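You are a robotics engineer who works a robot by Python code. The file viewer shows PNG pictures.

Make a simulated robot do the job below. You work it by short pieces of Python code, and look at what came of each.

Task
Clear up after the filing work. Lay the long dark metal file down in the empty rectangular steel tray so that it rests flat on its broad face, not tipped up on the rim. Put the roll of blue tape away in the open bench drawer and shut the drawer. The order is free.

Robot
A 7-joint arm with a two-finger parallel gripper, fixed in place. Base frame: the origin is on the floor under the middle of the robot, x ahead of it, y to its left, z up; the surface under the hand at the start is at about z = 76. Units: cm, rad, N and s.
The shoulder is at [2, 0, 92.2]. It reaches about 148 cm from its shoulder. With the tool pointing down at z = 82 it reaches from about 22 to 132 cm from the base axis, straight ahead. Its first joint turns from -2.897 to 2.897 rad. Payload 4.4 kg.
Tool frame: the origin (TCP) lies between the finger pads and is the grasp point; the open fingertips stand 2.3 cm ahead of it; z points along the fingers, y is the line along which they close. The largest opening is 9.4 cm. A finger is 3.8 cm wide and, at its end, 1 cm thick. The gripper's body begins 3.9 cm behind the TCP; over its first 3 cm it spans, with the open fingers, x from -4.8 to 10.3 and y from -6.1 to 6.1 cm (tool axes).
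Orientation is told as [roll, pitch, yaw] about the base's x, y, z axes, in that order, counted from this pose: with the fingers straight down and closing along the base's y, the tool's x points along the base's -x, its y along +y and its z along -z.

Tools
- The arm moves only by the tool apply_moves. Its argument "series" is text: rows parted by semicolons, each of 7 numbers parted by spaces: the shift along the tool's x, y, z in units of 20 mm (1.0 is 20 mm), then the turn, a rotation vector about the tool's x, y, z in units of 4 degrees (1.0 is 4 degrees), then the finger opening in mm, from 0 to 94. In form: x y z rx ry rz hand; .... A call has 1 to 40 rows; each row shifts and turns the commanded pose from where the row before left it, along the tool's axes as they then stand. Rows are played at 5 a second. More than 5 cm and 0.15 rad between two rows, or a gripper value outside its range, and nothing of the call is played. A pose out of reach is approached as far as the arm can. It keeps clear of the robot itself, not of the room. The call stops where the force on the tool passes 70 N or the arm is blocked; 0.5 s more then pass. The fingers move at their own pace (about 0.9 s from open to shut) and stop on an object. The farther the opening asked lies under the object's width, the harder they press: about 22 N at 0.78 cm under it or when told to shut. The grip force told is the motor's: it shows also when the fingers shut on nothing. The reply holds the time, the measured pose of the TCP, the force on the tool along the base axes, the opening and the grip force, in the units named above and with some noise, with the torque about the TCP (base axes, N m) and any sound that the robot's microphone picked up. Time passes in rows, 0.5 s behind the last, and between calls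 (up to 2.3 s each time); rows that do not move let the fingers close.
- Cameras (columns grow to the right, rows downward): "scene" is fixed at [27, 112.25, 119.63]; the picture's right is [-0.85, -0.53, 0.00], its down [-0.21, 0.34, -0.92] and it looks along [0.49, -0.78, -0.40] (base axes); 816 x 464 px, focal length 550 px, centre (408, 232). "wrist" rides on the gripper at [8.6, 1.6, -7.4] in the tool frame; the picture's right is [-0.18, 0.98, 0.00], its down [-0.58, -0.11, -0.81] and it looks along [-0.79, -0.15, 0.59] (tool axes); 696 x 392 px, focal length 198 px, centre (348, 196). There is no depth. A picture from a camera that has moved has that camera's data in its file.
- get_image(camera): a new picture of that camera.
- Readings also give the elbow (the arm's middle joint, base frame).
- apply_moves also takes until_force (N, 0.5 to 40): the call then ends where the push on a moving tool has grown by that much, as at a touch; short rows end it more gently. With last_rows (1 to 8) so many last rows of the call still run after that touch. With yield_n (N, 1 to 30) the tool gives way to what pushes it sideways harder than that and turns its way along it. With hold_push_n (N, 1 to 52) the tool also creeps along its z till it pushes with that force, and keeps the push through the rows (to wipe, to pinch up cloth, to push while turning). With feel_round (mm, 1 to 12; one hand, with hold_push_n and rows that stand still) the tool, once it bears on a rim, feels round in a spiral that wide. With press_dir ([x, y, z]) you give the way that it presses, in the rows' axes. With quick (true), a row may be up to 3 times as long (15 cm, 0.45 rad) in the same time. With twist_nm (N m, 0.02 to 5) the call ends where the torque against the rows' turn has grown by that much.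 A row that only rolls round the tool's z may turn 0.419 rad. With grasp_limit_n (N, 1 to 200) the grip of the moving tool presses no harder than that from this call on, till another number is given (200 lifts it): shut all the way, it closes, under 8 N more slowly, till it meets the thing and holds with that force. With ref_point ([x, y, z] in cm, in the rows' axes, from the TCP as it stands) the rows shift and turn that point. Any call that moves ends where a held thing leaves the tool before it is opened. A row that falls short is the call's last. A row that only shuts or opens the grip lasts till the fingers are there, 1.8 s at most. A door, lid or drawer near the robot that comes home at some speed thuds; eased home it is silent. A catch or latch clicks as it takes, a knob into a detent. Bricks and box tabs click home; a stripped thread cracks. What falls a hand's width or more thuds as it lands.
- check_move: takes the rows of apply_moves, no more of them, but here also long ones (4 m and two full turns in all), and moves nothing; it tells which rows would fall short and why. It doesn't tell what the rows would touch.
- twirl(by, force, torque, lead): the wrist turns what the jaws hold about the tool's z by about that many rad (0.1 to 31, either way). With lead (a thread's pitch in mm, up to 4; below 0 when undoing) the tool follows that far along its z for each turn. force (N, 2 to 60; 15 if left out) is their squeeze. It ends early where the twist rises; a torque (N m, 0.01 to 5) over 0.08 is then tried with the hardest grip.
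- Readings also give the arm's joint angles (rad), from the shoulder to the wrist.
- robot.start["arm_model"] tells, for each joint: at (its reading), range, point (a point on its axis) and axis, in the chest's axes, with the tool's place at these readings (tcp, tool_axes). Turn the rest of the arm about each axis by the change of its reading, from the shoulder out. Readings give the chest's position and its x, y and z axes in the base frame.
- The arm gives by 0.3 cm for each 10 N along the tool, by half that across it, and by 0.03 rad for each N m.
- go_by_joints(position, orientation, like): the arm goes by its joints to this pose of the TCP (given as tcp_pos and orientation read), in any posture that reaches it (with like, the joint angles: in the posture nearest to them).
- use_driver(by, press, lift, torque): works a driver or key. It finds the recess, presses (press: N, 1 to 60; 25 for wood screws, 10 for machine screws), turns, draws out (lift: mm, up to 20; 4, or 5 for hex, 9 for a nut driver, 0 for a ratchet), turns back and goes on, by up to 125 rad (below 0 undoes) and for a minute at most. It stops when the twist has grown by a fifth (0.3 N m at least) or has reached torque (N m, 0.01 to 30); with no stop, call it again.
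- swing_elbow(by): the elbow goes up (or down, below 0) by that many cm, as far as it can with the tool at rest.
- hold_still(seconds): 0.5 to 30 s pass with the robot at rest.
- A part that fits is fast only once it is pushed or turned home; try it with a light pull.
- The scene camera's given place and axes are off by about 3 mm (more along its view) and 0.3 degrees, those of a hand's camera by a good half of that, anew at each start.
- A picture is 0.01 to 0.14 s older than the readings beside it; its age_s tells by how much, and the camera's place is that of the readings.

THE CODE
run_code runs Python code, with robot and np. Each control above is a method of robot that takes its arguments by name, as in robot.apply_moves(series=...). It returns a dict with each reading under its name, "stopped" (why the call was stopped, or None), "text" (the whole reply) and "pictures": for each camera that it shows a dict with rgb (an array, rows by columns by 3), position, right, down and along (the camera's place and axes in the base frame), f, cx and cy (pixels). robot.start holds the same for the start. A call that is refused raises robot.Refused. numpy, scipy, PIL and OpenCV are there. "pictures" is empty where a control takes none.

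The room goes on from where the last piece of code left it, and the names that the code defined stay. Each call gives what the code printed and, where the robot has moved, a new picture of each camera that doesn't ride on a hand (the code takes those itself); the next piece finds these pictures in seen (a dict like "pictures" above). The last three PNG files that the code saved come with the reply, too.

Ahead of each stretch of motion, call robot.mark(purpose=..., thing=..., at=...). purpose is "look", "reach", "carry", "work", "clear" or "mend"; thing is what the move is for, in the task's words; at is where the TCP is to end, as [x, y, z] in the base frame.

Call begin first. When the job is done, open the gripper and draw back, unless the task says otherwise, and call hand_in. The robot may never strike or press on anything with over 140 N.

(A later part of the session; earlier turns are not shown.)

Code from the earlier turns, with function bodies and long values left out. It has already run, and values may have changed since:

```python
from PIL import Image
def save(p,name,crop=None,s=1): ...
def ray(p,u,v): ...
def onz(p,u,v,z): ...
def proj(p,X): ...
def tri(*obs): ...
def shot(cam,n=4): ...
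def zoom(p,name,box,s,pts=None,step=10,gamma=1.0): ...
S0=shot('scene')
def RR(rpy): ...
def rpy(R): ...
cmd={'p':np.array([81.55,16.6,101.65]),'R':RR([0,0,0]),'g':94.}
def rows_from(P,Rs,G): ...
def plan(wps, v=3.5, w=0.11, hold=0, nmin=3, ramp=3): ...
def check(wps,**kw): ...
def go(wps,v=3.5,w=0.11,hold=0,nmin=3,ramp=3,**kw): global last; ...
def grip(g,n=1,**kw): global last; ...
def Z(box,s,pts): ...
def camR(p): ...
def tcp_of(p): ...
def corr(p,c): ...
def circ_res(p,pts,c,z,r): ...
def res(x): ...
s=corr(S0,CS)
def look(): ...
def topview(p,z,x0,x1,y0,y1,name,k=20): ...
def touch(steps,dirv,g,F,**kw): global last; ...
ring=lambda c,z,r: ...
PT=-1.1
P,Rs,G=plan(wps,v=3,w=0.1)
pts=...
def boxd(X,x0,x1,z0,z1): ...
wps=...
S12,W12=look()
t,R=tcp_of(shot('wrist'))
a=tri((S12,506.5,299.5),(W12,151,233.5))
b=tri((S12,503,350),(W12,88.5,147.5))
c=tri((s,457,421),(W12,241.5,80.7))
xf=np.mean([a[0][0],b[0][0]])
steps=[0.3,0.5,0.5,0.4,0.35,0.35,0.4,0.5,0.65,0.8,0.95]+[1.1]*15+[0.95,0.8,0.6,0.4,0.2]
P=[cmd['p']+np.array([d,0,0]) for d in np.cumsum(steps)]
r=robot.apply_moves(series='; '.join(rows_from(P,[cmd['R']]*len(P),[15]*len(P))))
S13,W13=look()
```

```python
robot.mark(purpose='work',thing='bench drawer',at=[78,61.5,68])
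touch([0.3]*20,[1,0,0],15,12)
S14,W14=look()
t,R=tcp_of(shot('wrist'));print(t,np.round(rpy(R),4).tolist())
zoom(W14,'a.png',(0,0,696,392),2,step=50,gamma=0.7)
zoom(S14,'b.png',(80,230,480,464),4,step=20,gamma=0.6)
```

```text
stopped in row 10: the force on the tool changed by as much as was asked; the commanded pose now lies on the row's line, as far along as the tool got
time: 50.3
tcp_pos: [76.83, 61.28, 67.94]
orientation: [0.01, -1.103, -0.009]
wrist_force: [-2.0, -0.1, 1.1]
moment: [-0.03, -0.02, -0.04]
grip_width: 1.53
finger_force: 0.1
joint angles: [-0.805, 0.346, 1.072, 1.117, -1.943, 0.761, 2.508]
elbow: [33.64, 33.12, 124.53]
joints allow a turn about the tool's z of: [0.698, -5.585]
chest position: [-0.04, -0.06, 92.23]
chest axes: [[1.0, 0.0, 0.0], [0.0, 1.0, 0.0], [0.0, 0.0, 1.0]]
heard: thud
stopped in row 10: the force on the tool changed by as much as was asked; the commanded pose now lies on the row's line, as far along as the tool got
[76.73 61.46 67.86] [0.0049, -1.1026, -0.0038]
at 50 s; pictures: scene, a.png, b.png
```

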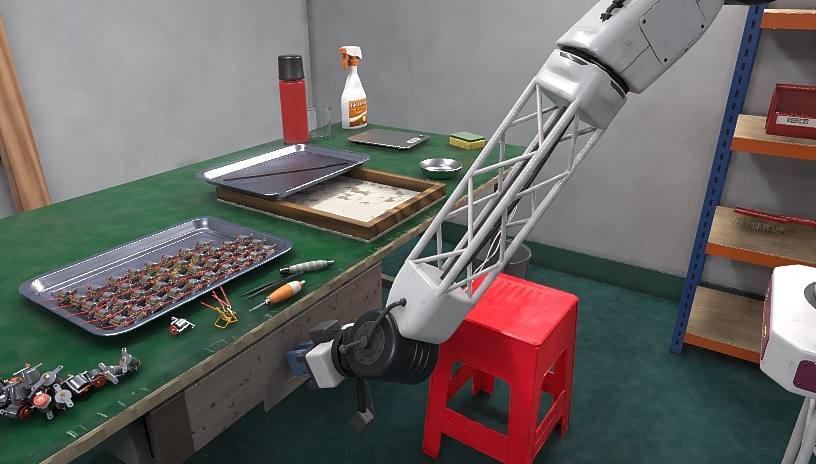

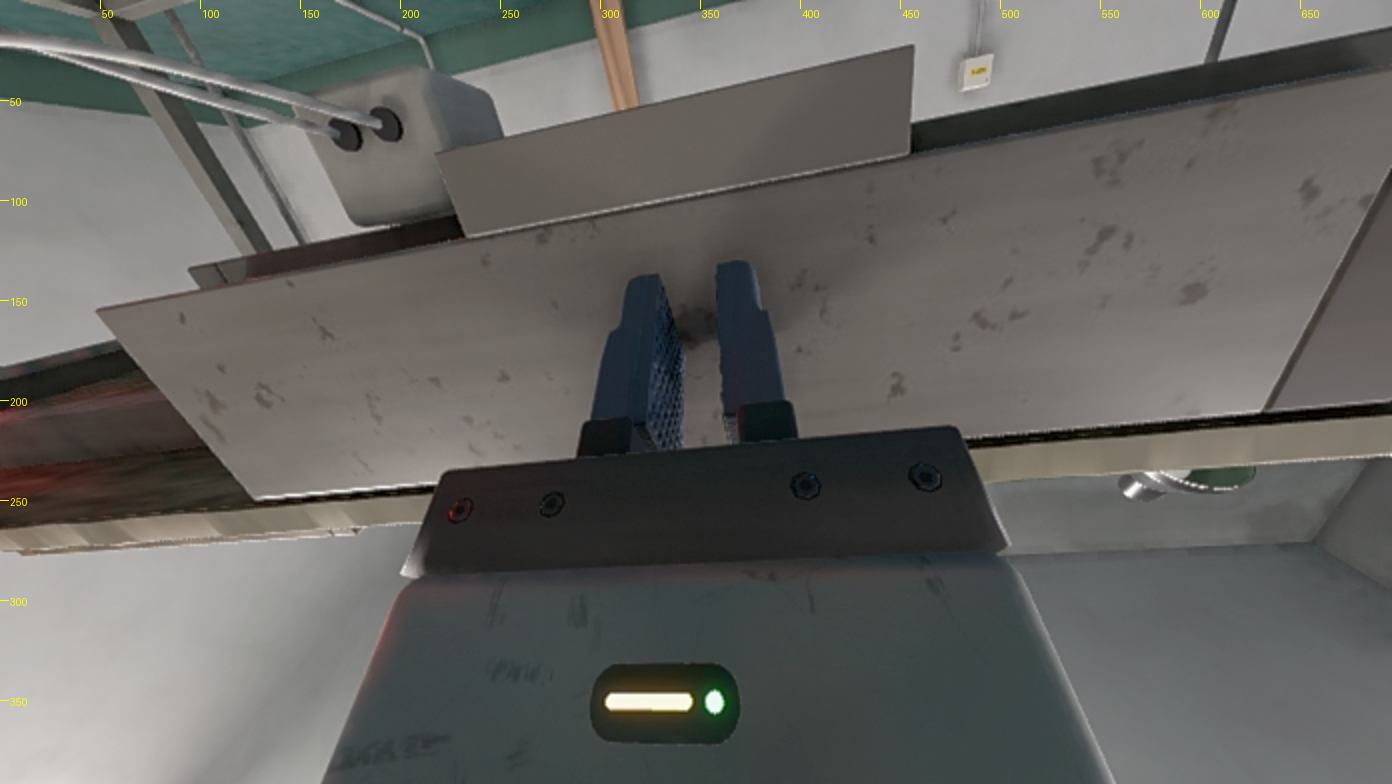

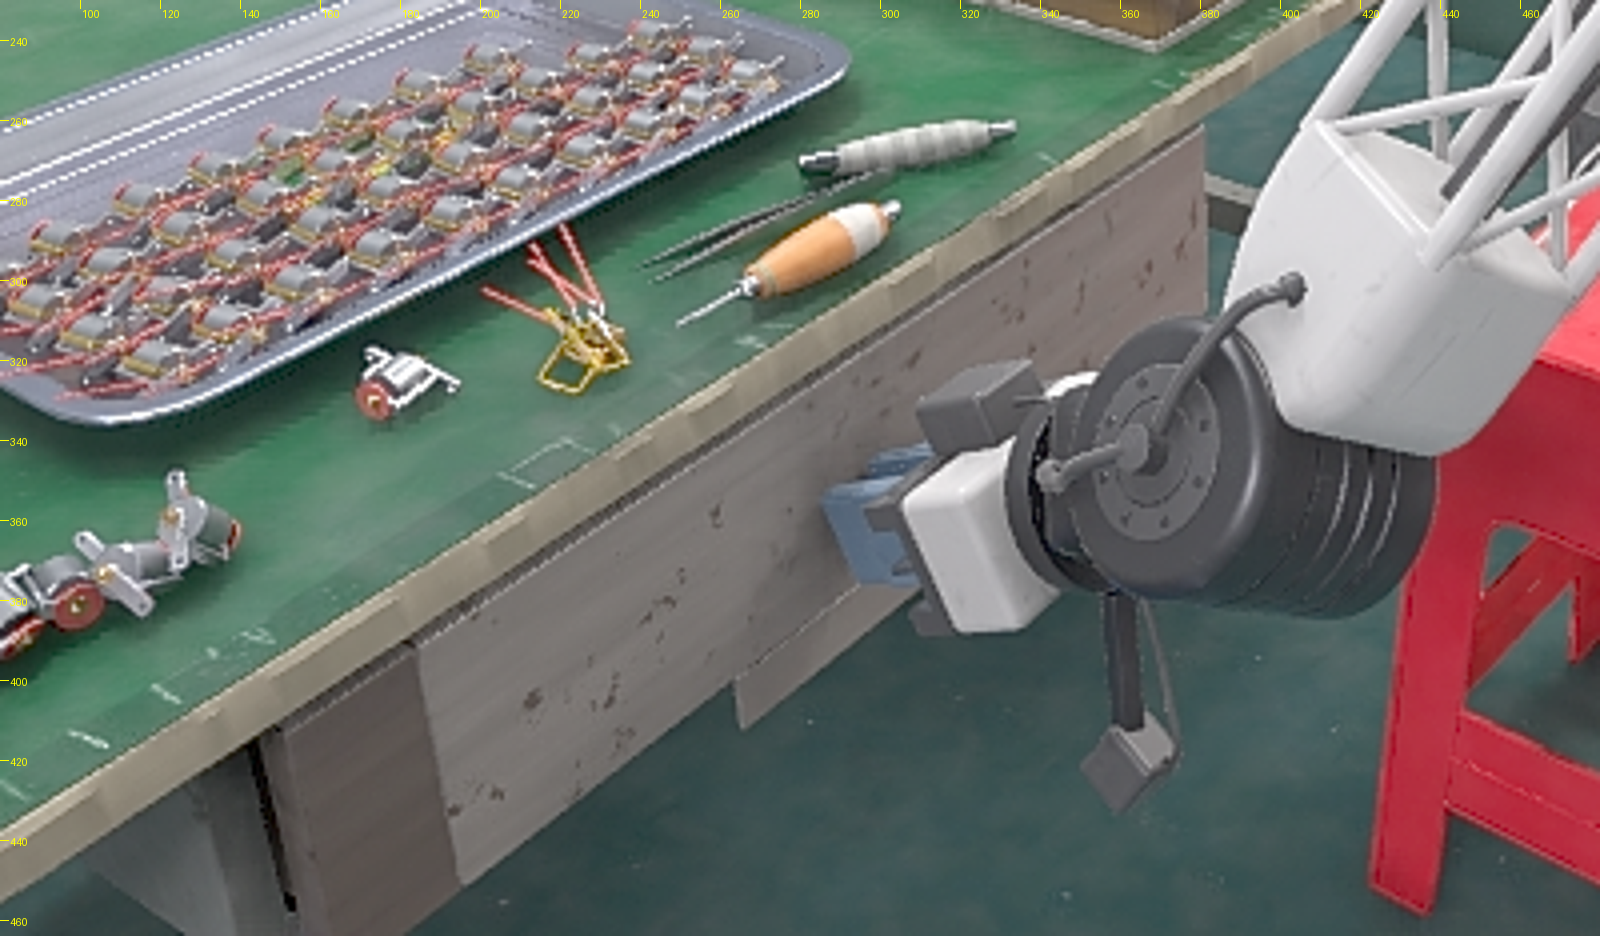

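```python
print('runner corner',tri((W12,249,112.5),(W13,123.5,130.7),(W14,94.5,134)))
print('front top corner',tri((S14,381,262.5),(W14,128,250)))
print('tab corner',tri((S14,265.3,412.3),(W14,456.8,22.5)))
for u,v in [(500,222),(680,209),(50,259)]: print('bench lower edge',onz(W14,u,v,74),onz(W14,u,v,74.2))
for u,v in [(500,240),(680,229.5),(50,273)]: print('bench upper edge',onz(W14,u,v,76))
zoom(S14,'a.png',(90,385,210,464),11,gamma=0.5)
zoom(W14,'b.png',(0,90,260,290),5,gamma=0.6)
```

```text
runner corner (array([83.67, 37.29, 62.48]), array([0.14, 0.03, 0.11]))
front top corner (array([79.72, 37.54, 73.22]), array([0.07, 0.07]))
tab corner (array([80.1 , 68.13, 60.74]), array([0.05, 0.05]))
bench lower edge [80.21 72.27 74.  ] [80.47 72.45 74.2 ]
bench lower edge [79.96 83.57 74.  ] [80.22 83.96 74.2 ]
bench lower edge [80.42 25.2  74.  ] [80.69 24.49 74.2 ]
bench upper edge [80.39 72.68 76.  ]
bench upper edge [80.12 84.68 76.  ]
bench upper edge [80.33 23.2  76.  ]
at 50 s; pictures: a.png, b.png
```

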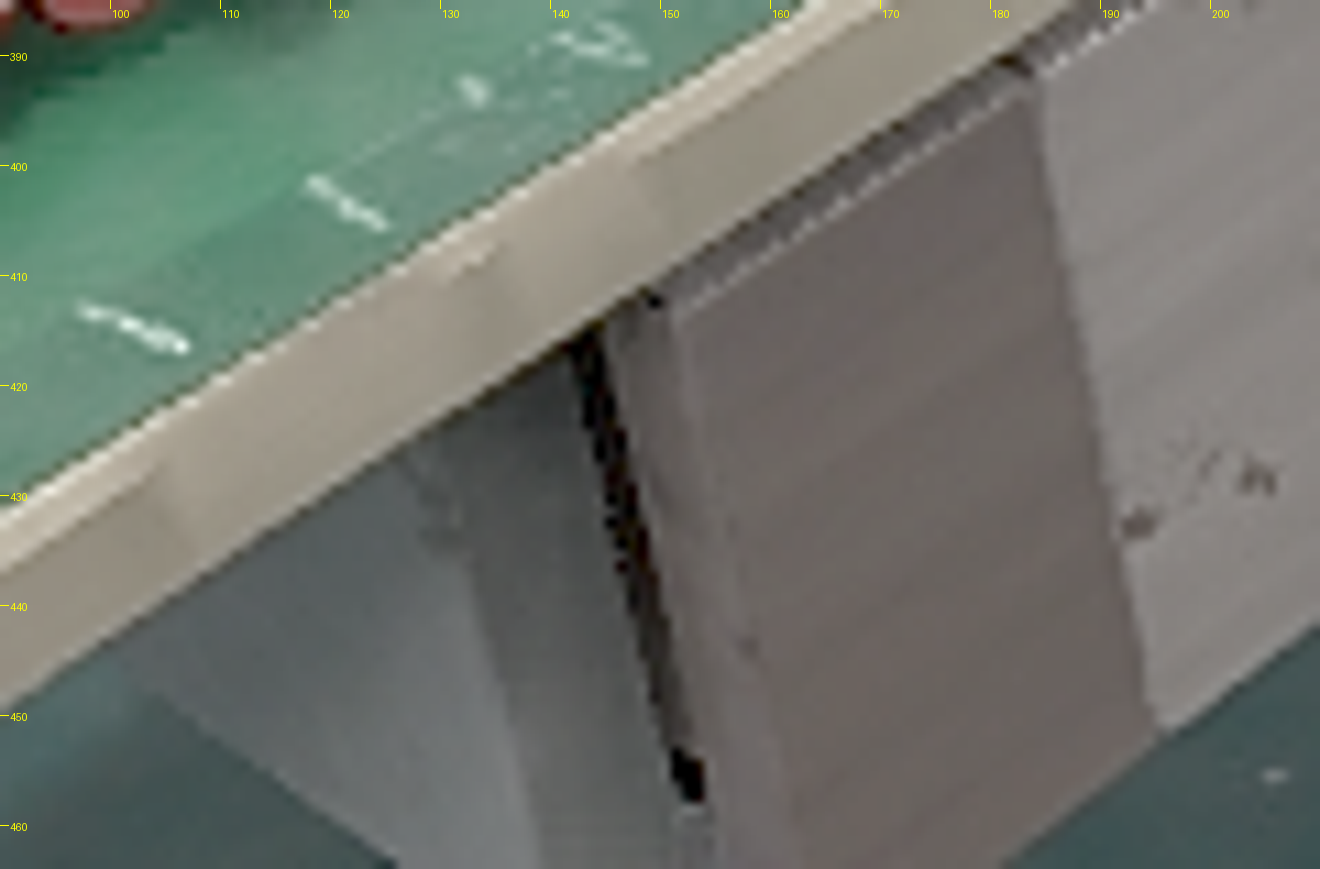

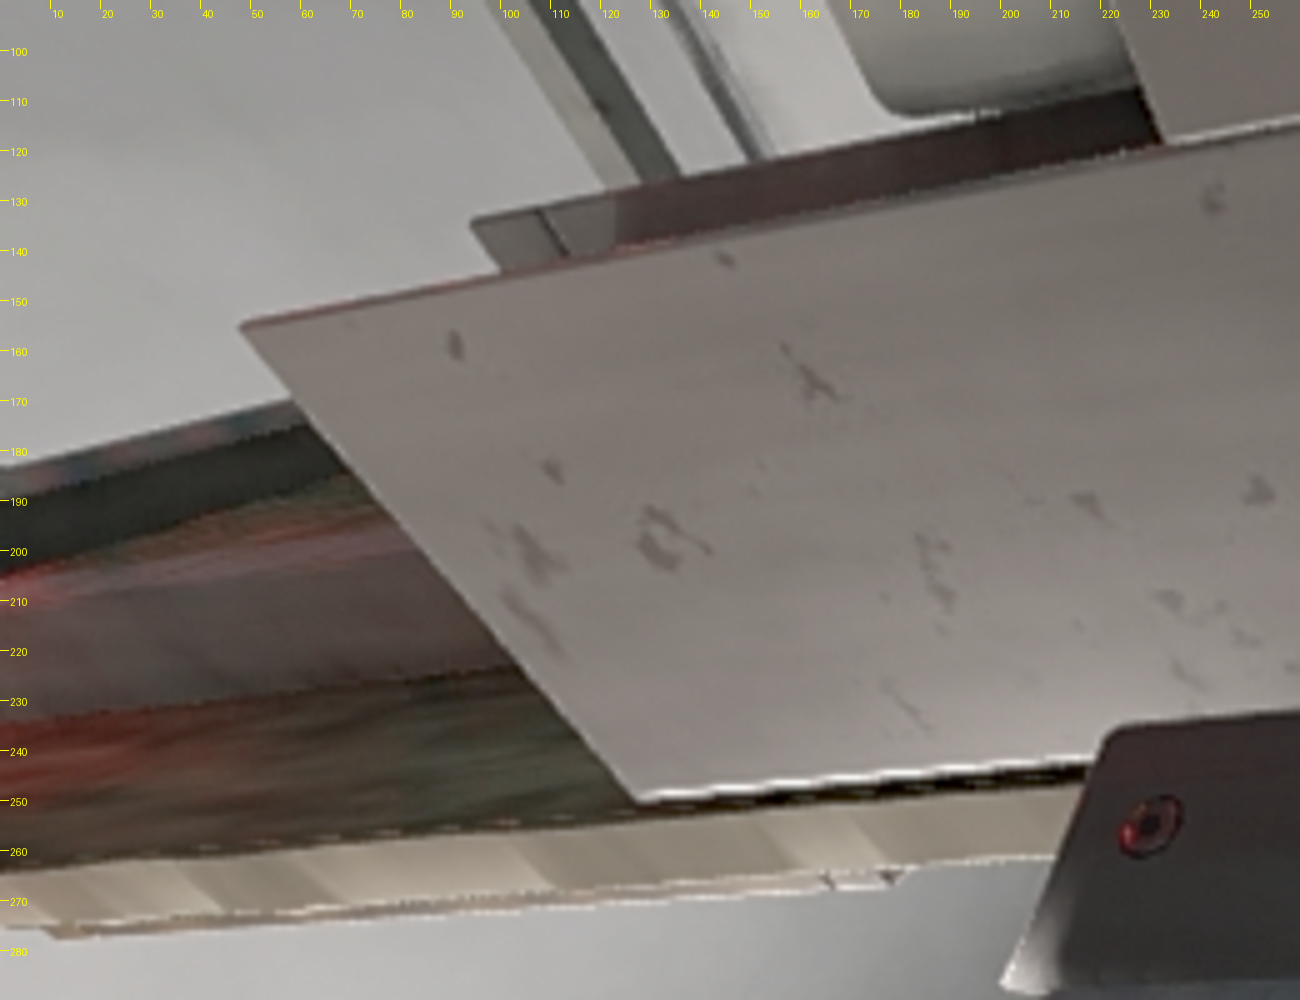

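```python
cmd['p']=np.array([76.78,61.5,68.])
robot.mark(purpose='clear',thing='bench drawer',at=[63,61.5,75])
go([([73,61.5,68.7],[0,PT,0],25),([63,61.5,75],[0,PT,0],94)],v=2.6)
S15,W15=look()
d=np.abs(S15['rgb'].astype(int)-S0['rgb'].astype(int)).max(-1)
Image.fromarray(np.clip(d*4,0,255).astype(np.uint8)).resize((1632,928)).save('c.png')
print('front top corner px before',proj(S15,[79.72,37.54,73.22]),'diff at drawer corner vs shut',np.abs(S15['rgb'][400:460,135:200].astype(int)-S14['rgb'][400:460,135:200]).mean())
zoom(S15,'a.png',(185,110,385,210),7)
zoom(W15,'b.png',(0,0,696,392),2,step=50,gamma=0.7)
```

```text
10 rows; cmd [63.  61.5 75. ] [ 0.  -1.1  0. ] stopped: None
time: 52.5
tcp_pos: [63.09, 61.48, 74.79]
orientation: [0.007, -1.1, -0.004]
wrist_force: [-0.4, -0.3, -0.7]
moment: [0.03, 0.01, 0.02]
grip_width: 9.32
finger_force: 0.1
joint angles: [-0.935, 0.119, 1.121, 1.314, -1.833, 0.833, 2.501]
elbow: [24.13, 30.0, 132.5]
joints allow a turn about the tool's z of: [0.698, -5.76]
chest position: [-0.04, -0.06, 92.23]
chest axes: [[1.0, 0.0, 0.0], [0.0, 1.0, 0.0], [0.0, 0.0, 1.0]]
front top corner px before [380.65 262.44] diff at drawer corner vs shut 0.5506837606837607
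at 53 s; pictures: scene, c.png, a.png, b.png
```

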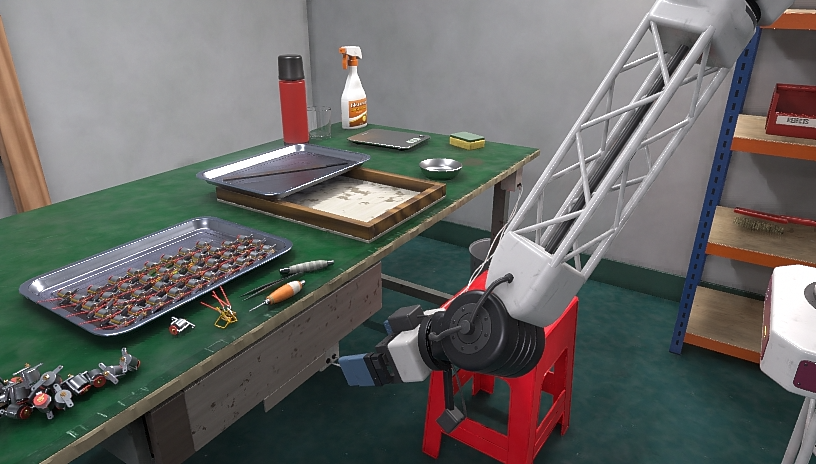

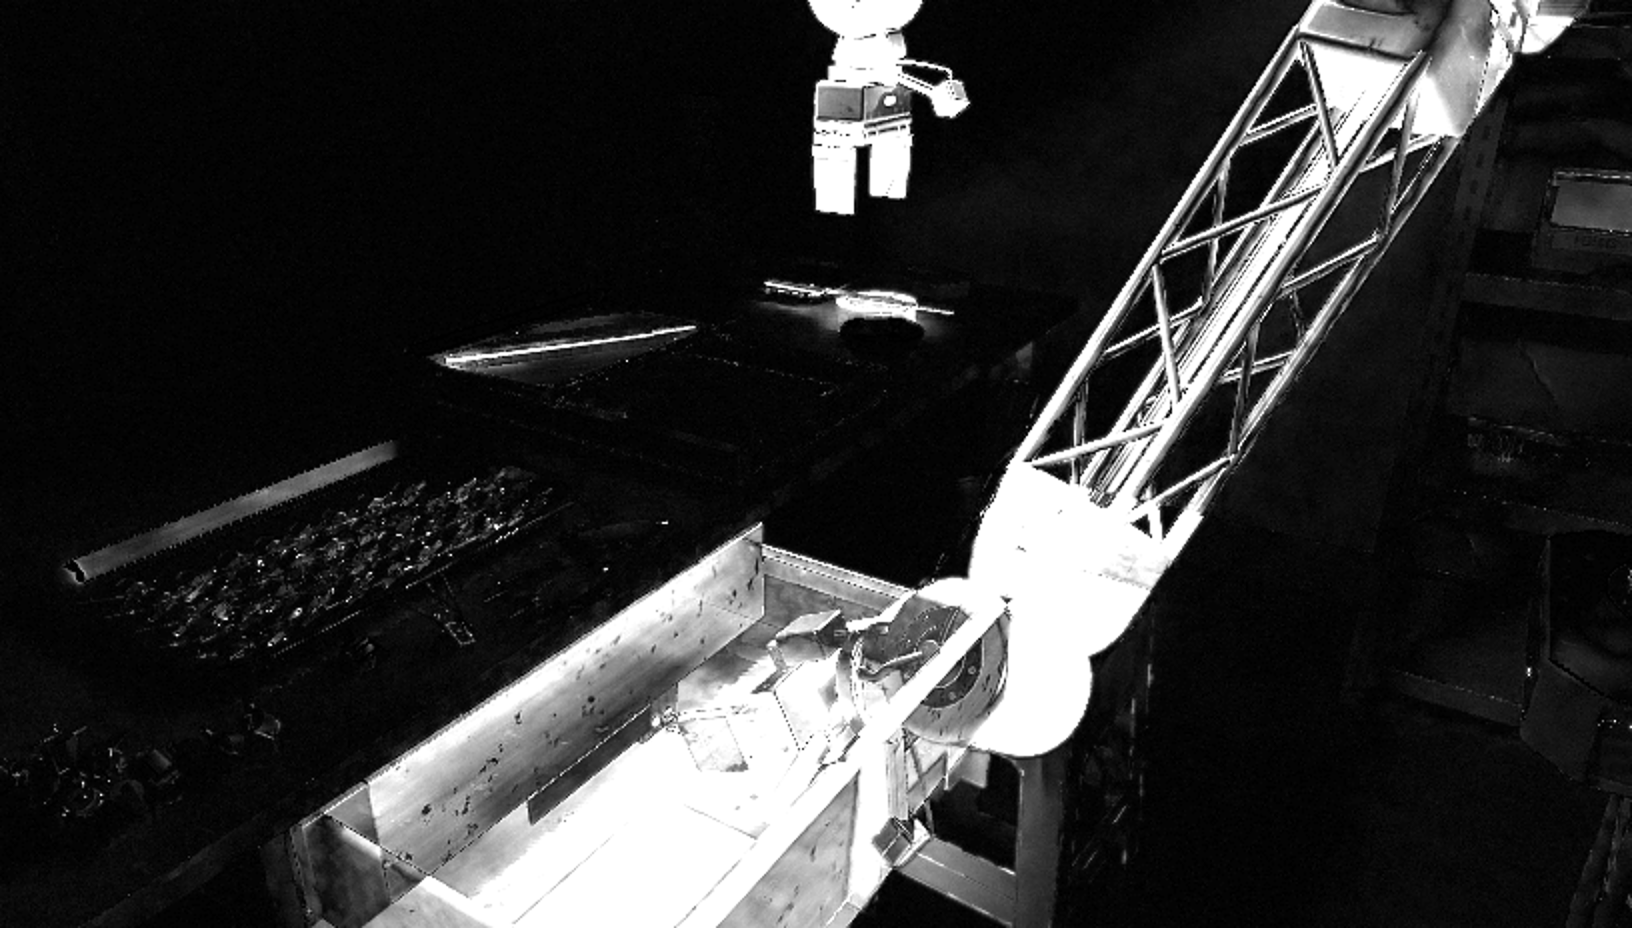

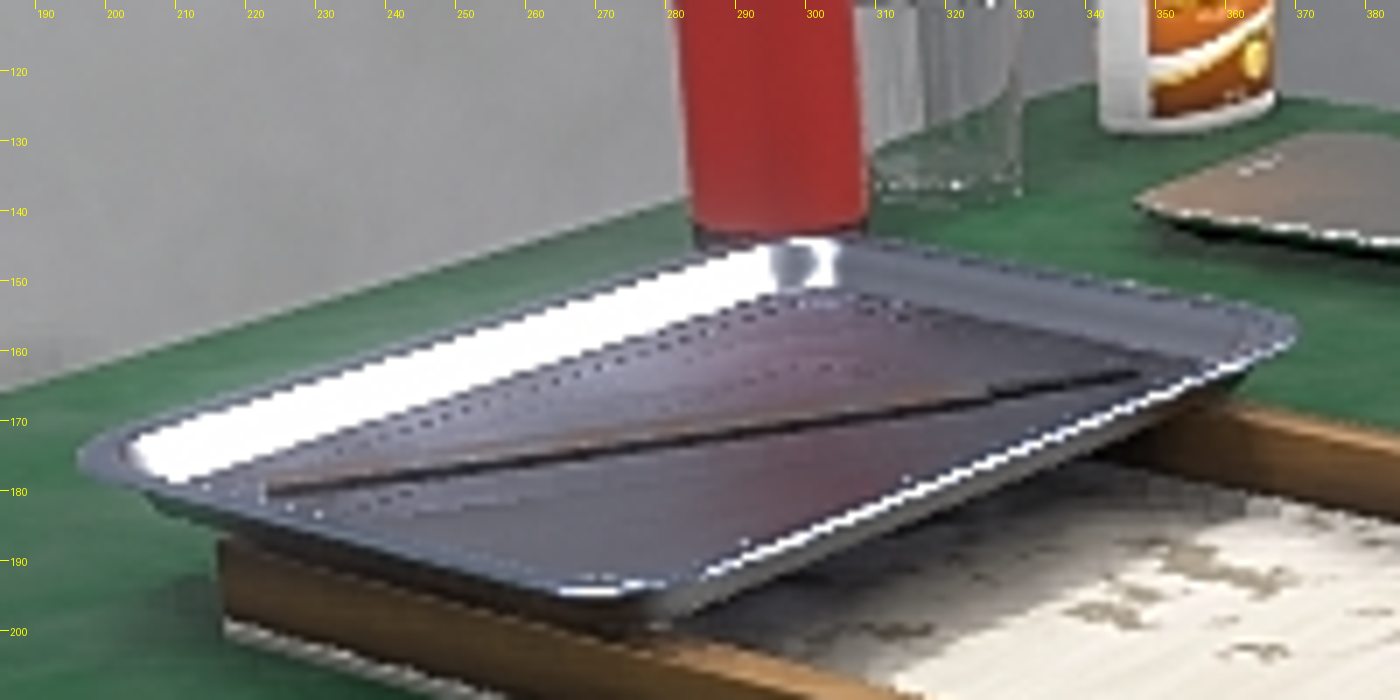

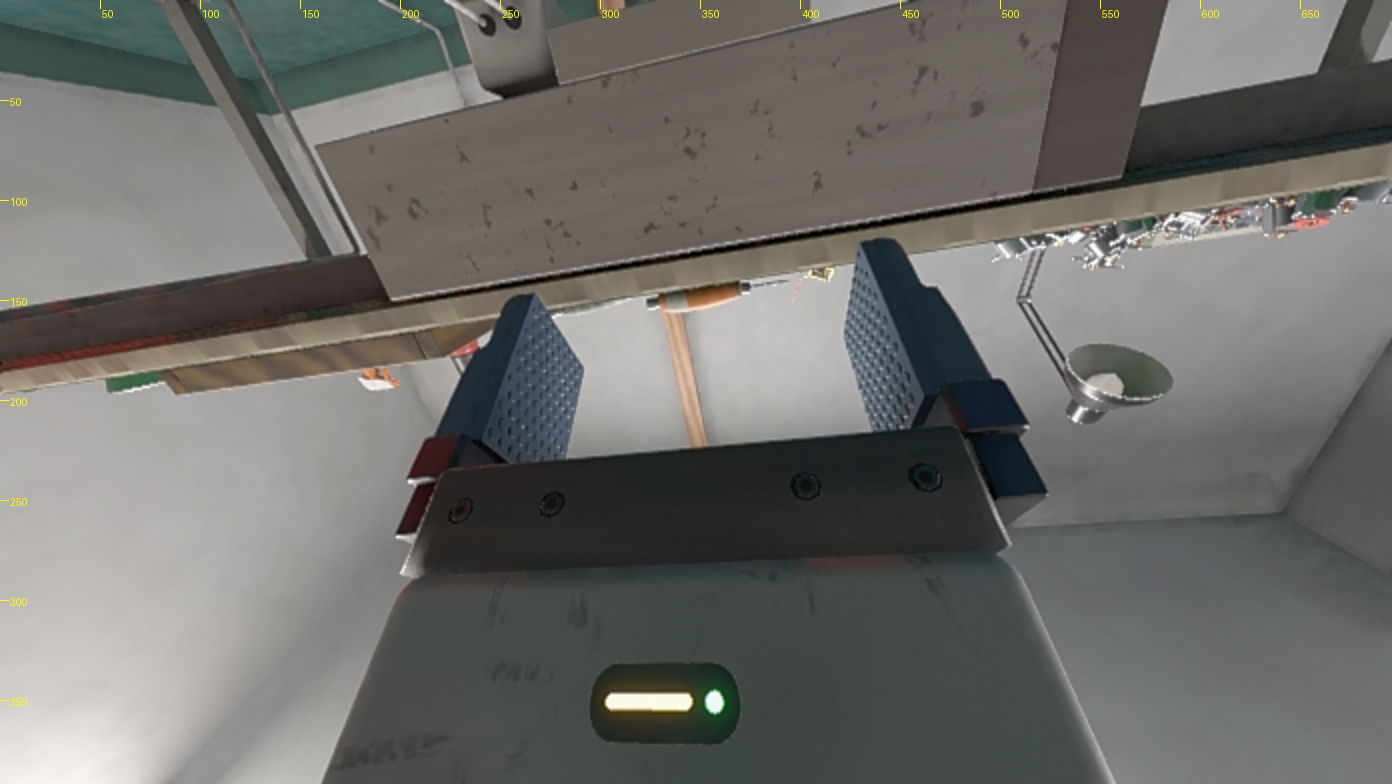

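Request:
hand_in()

```text
Handed in.
```

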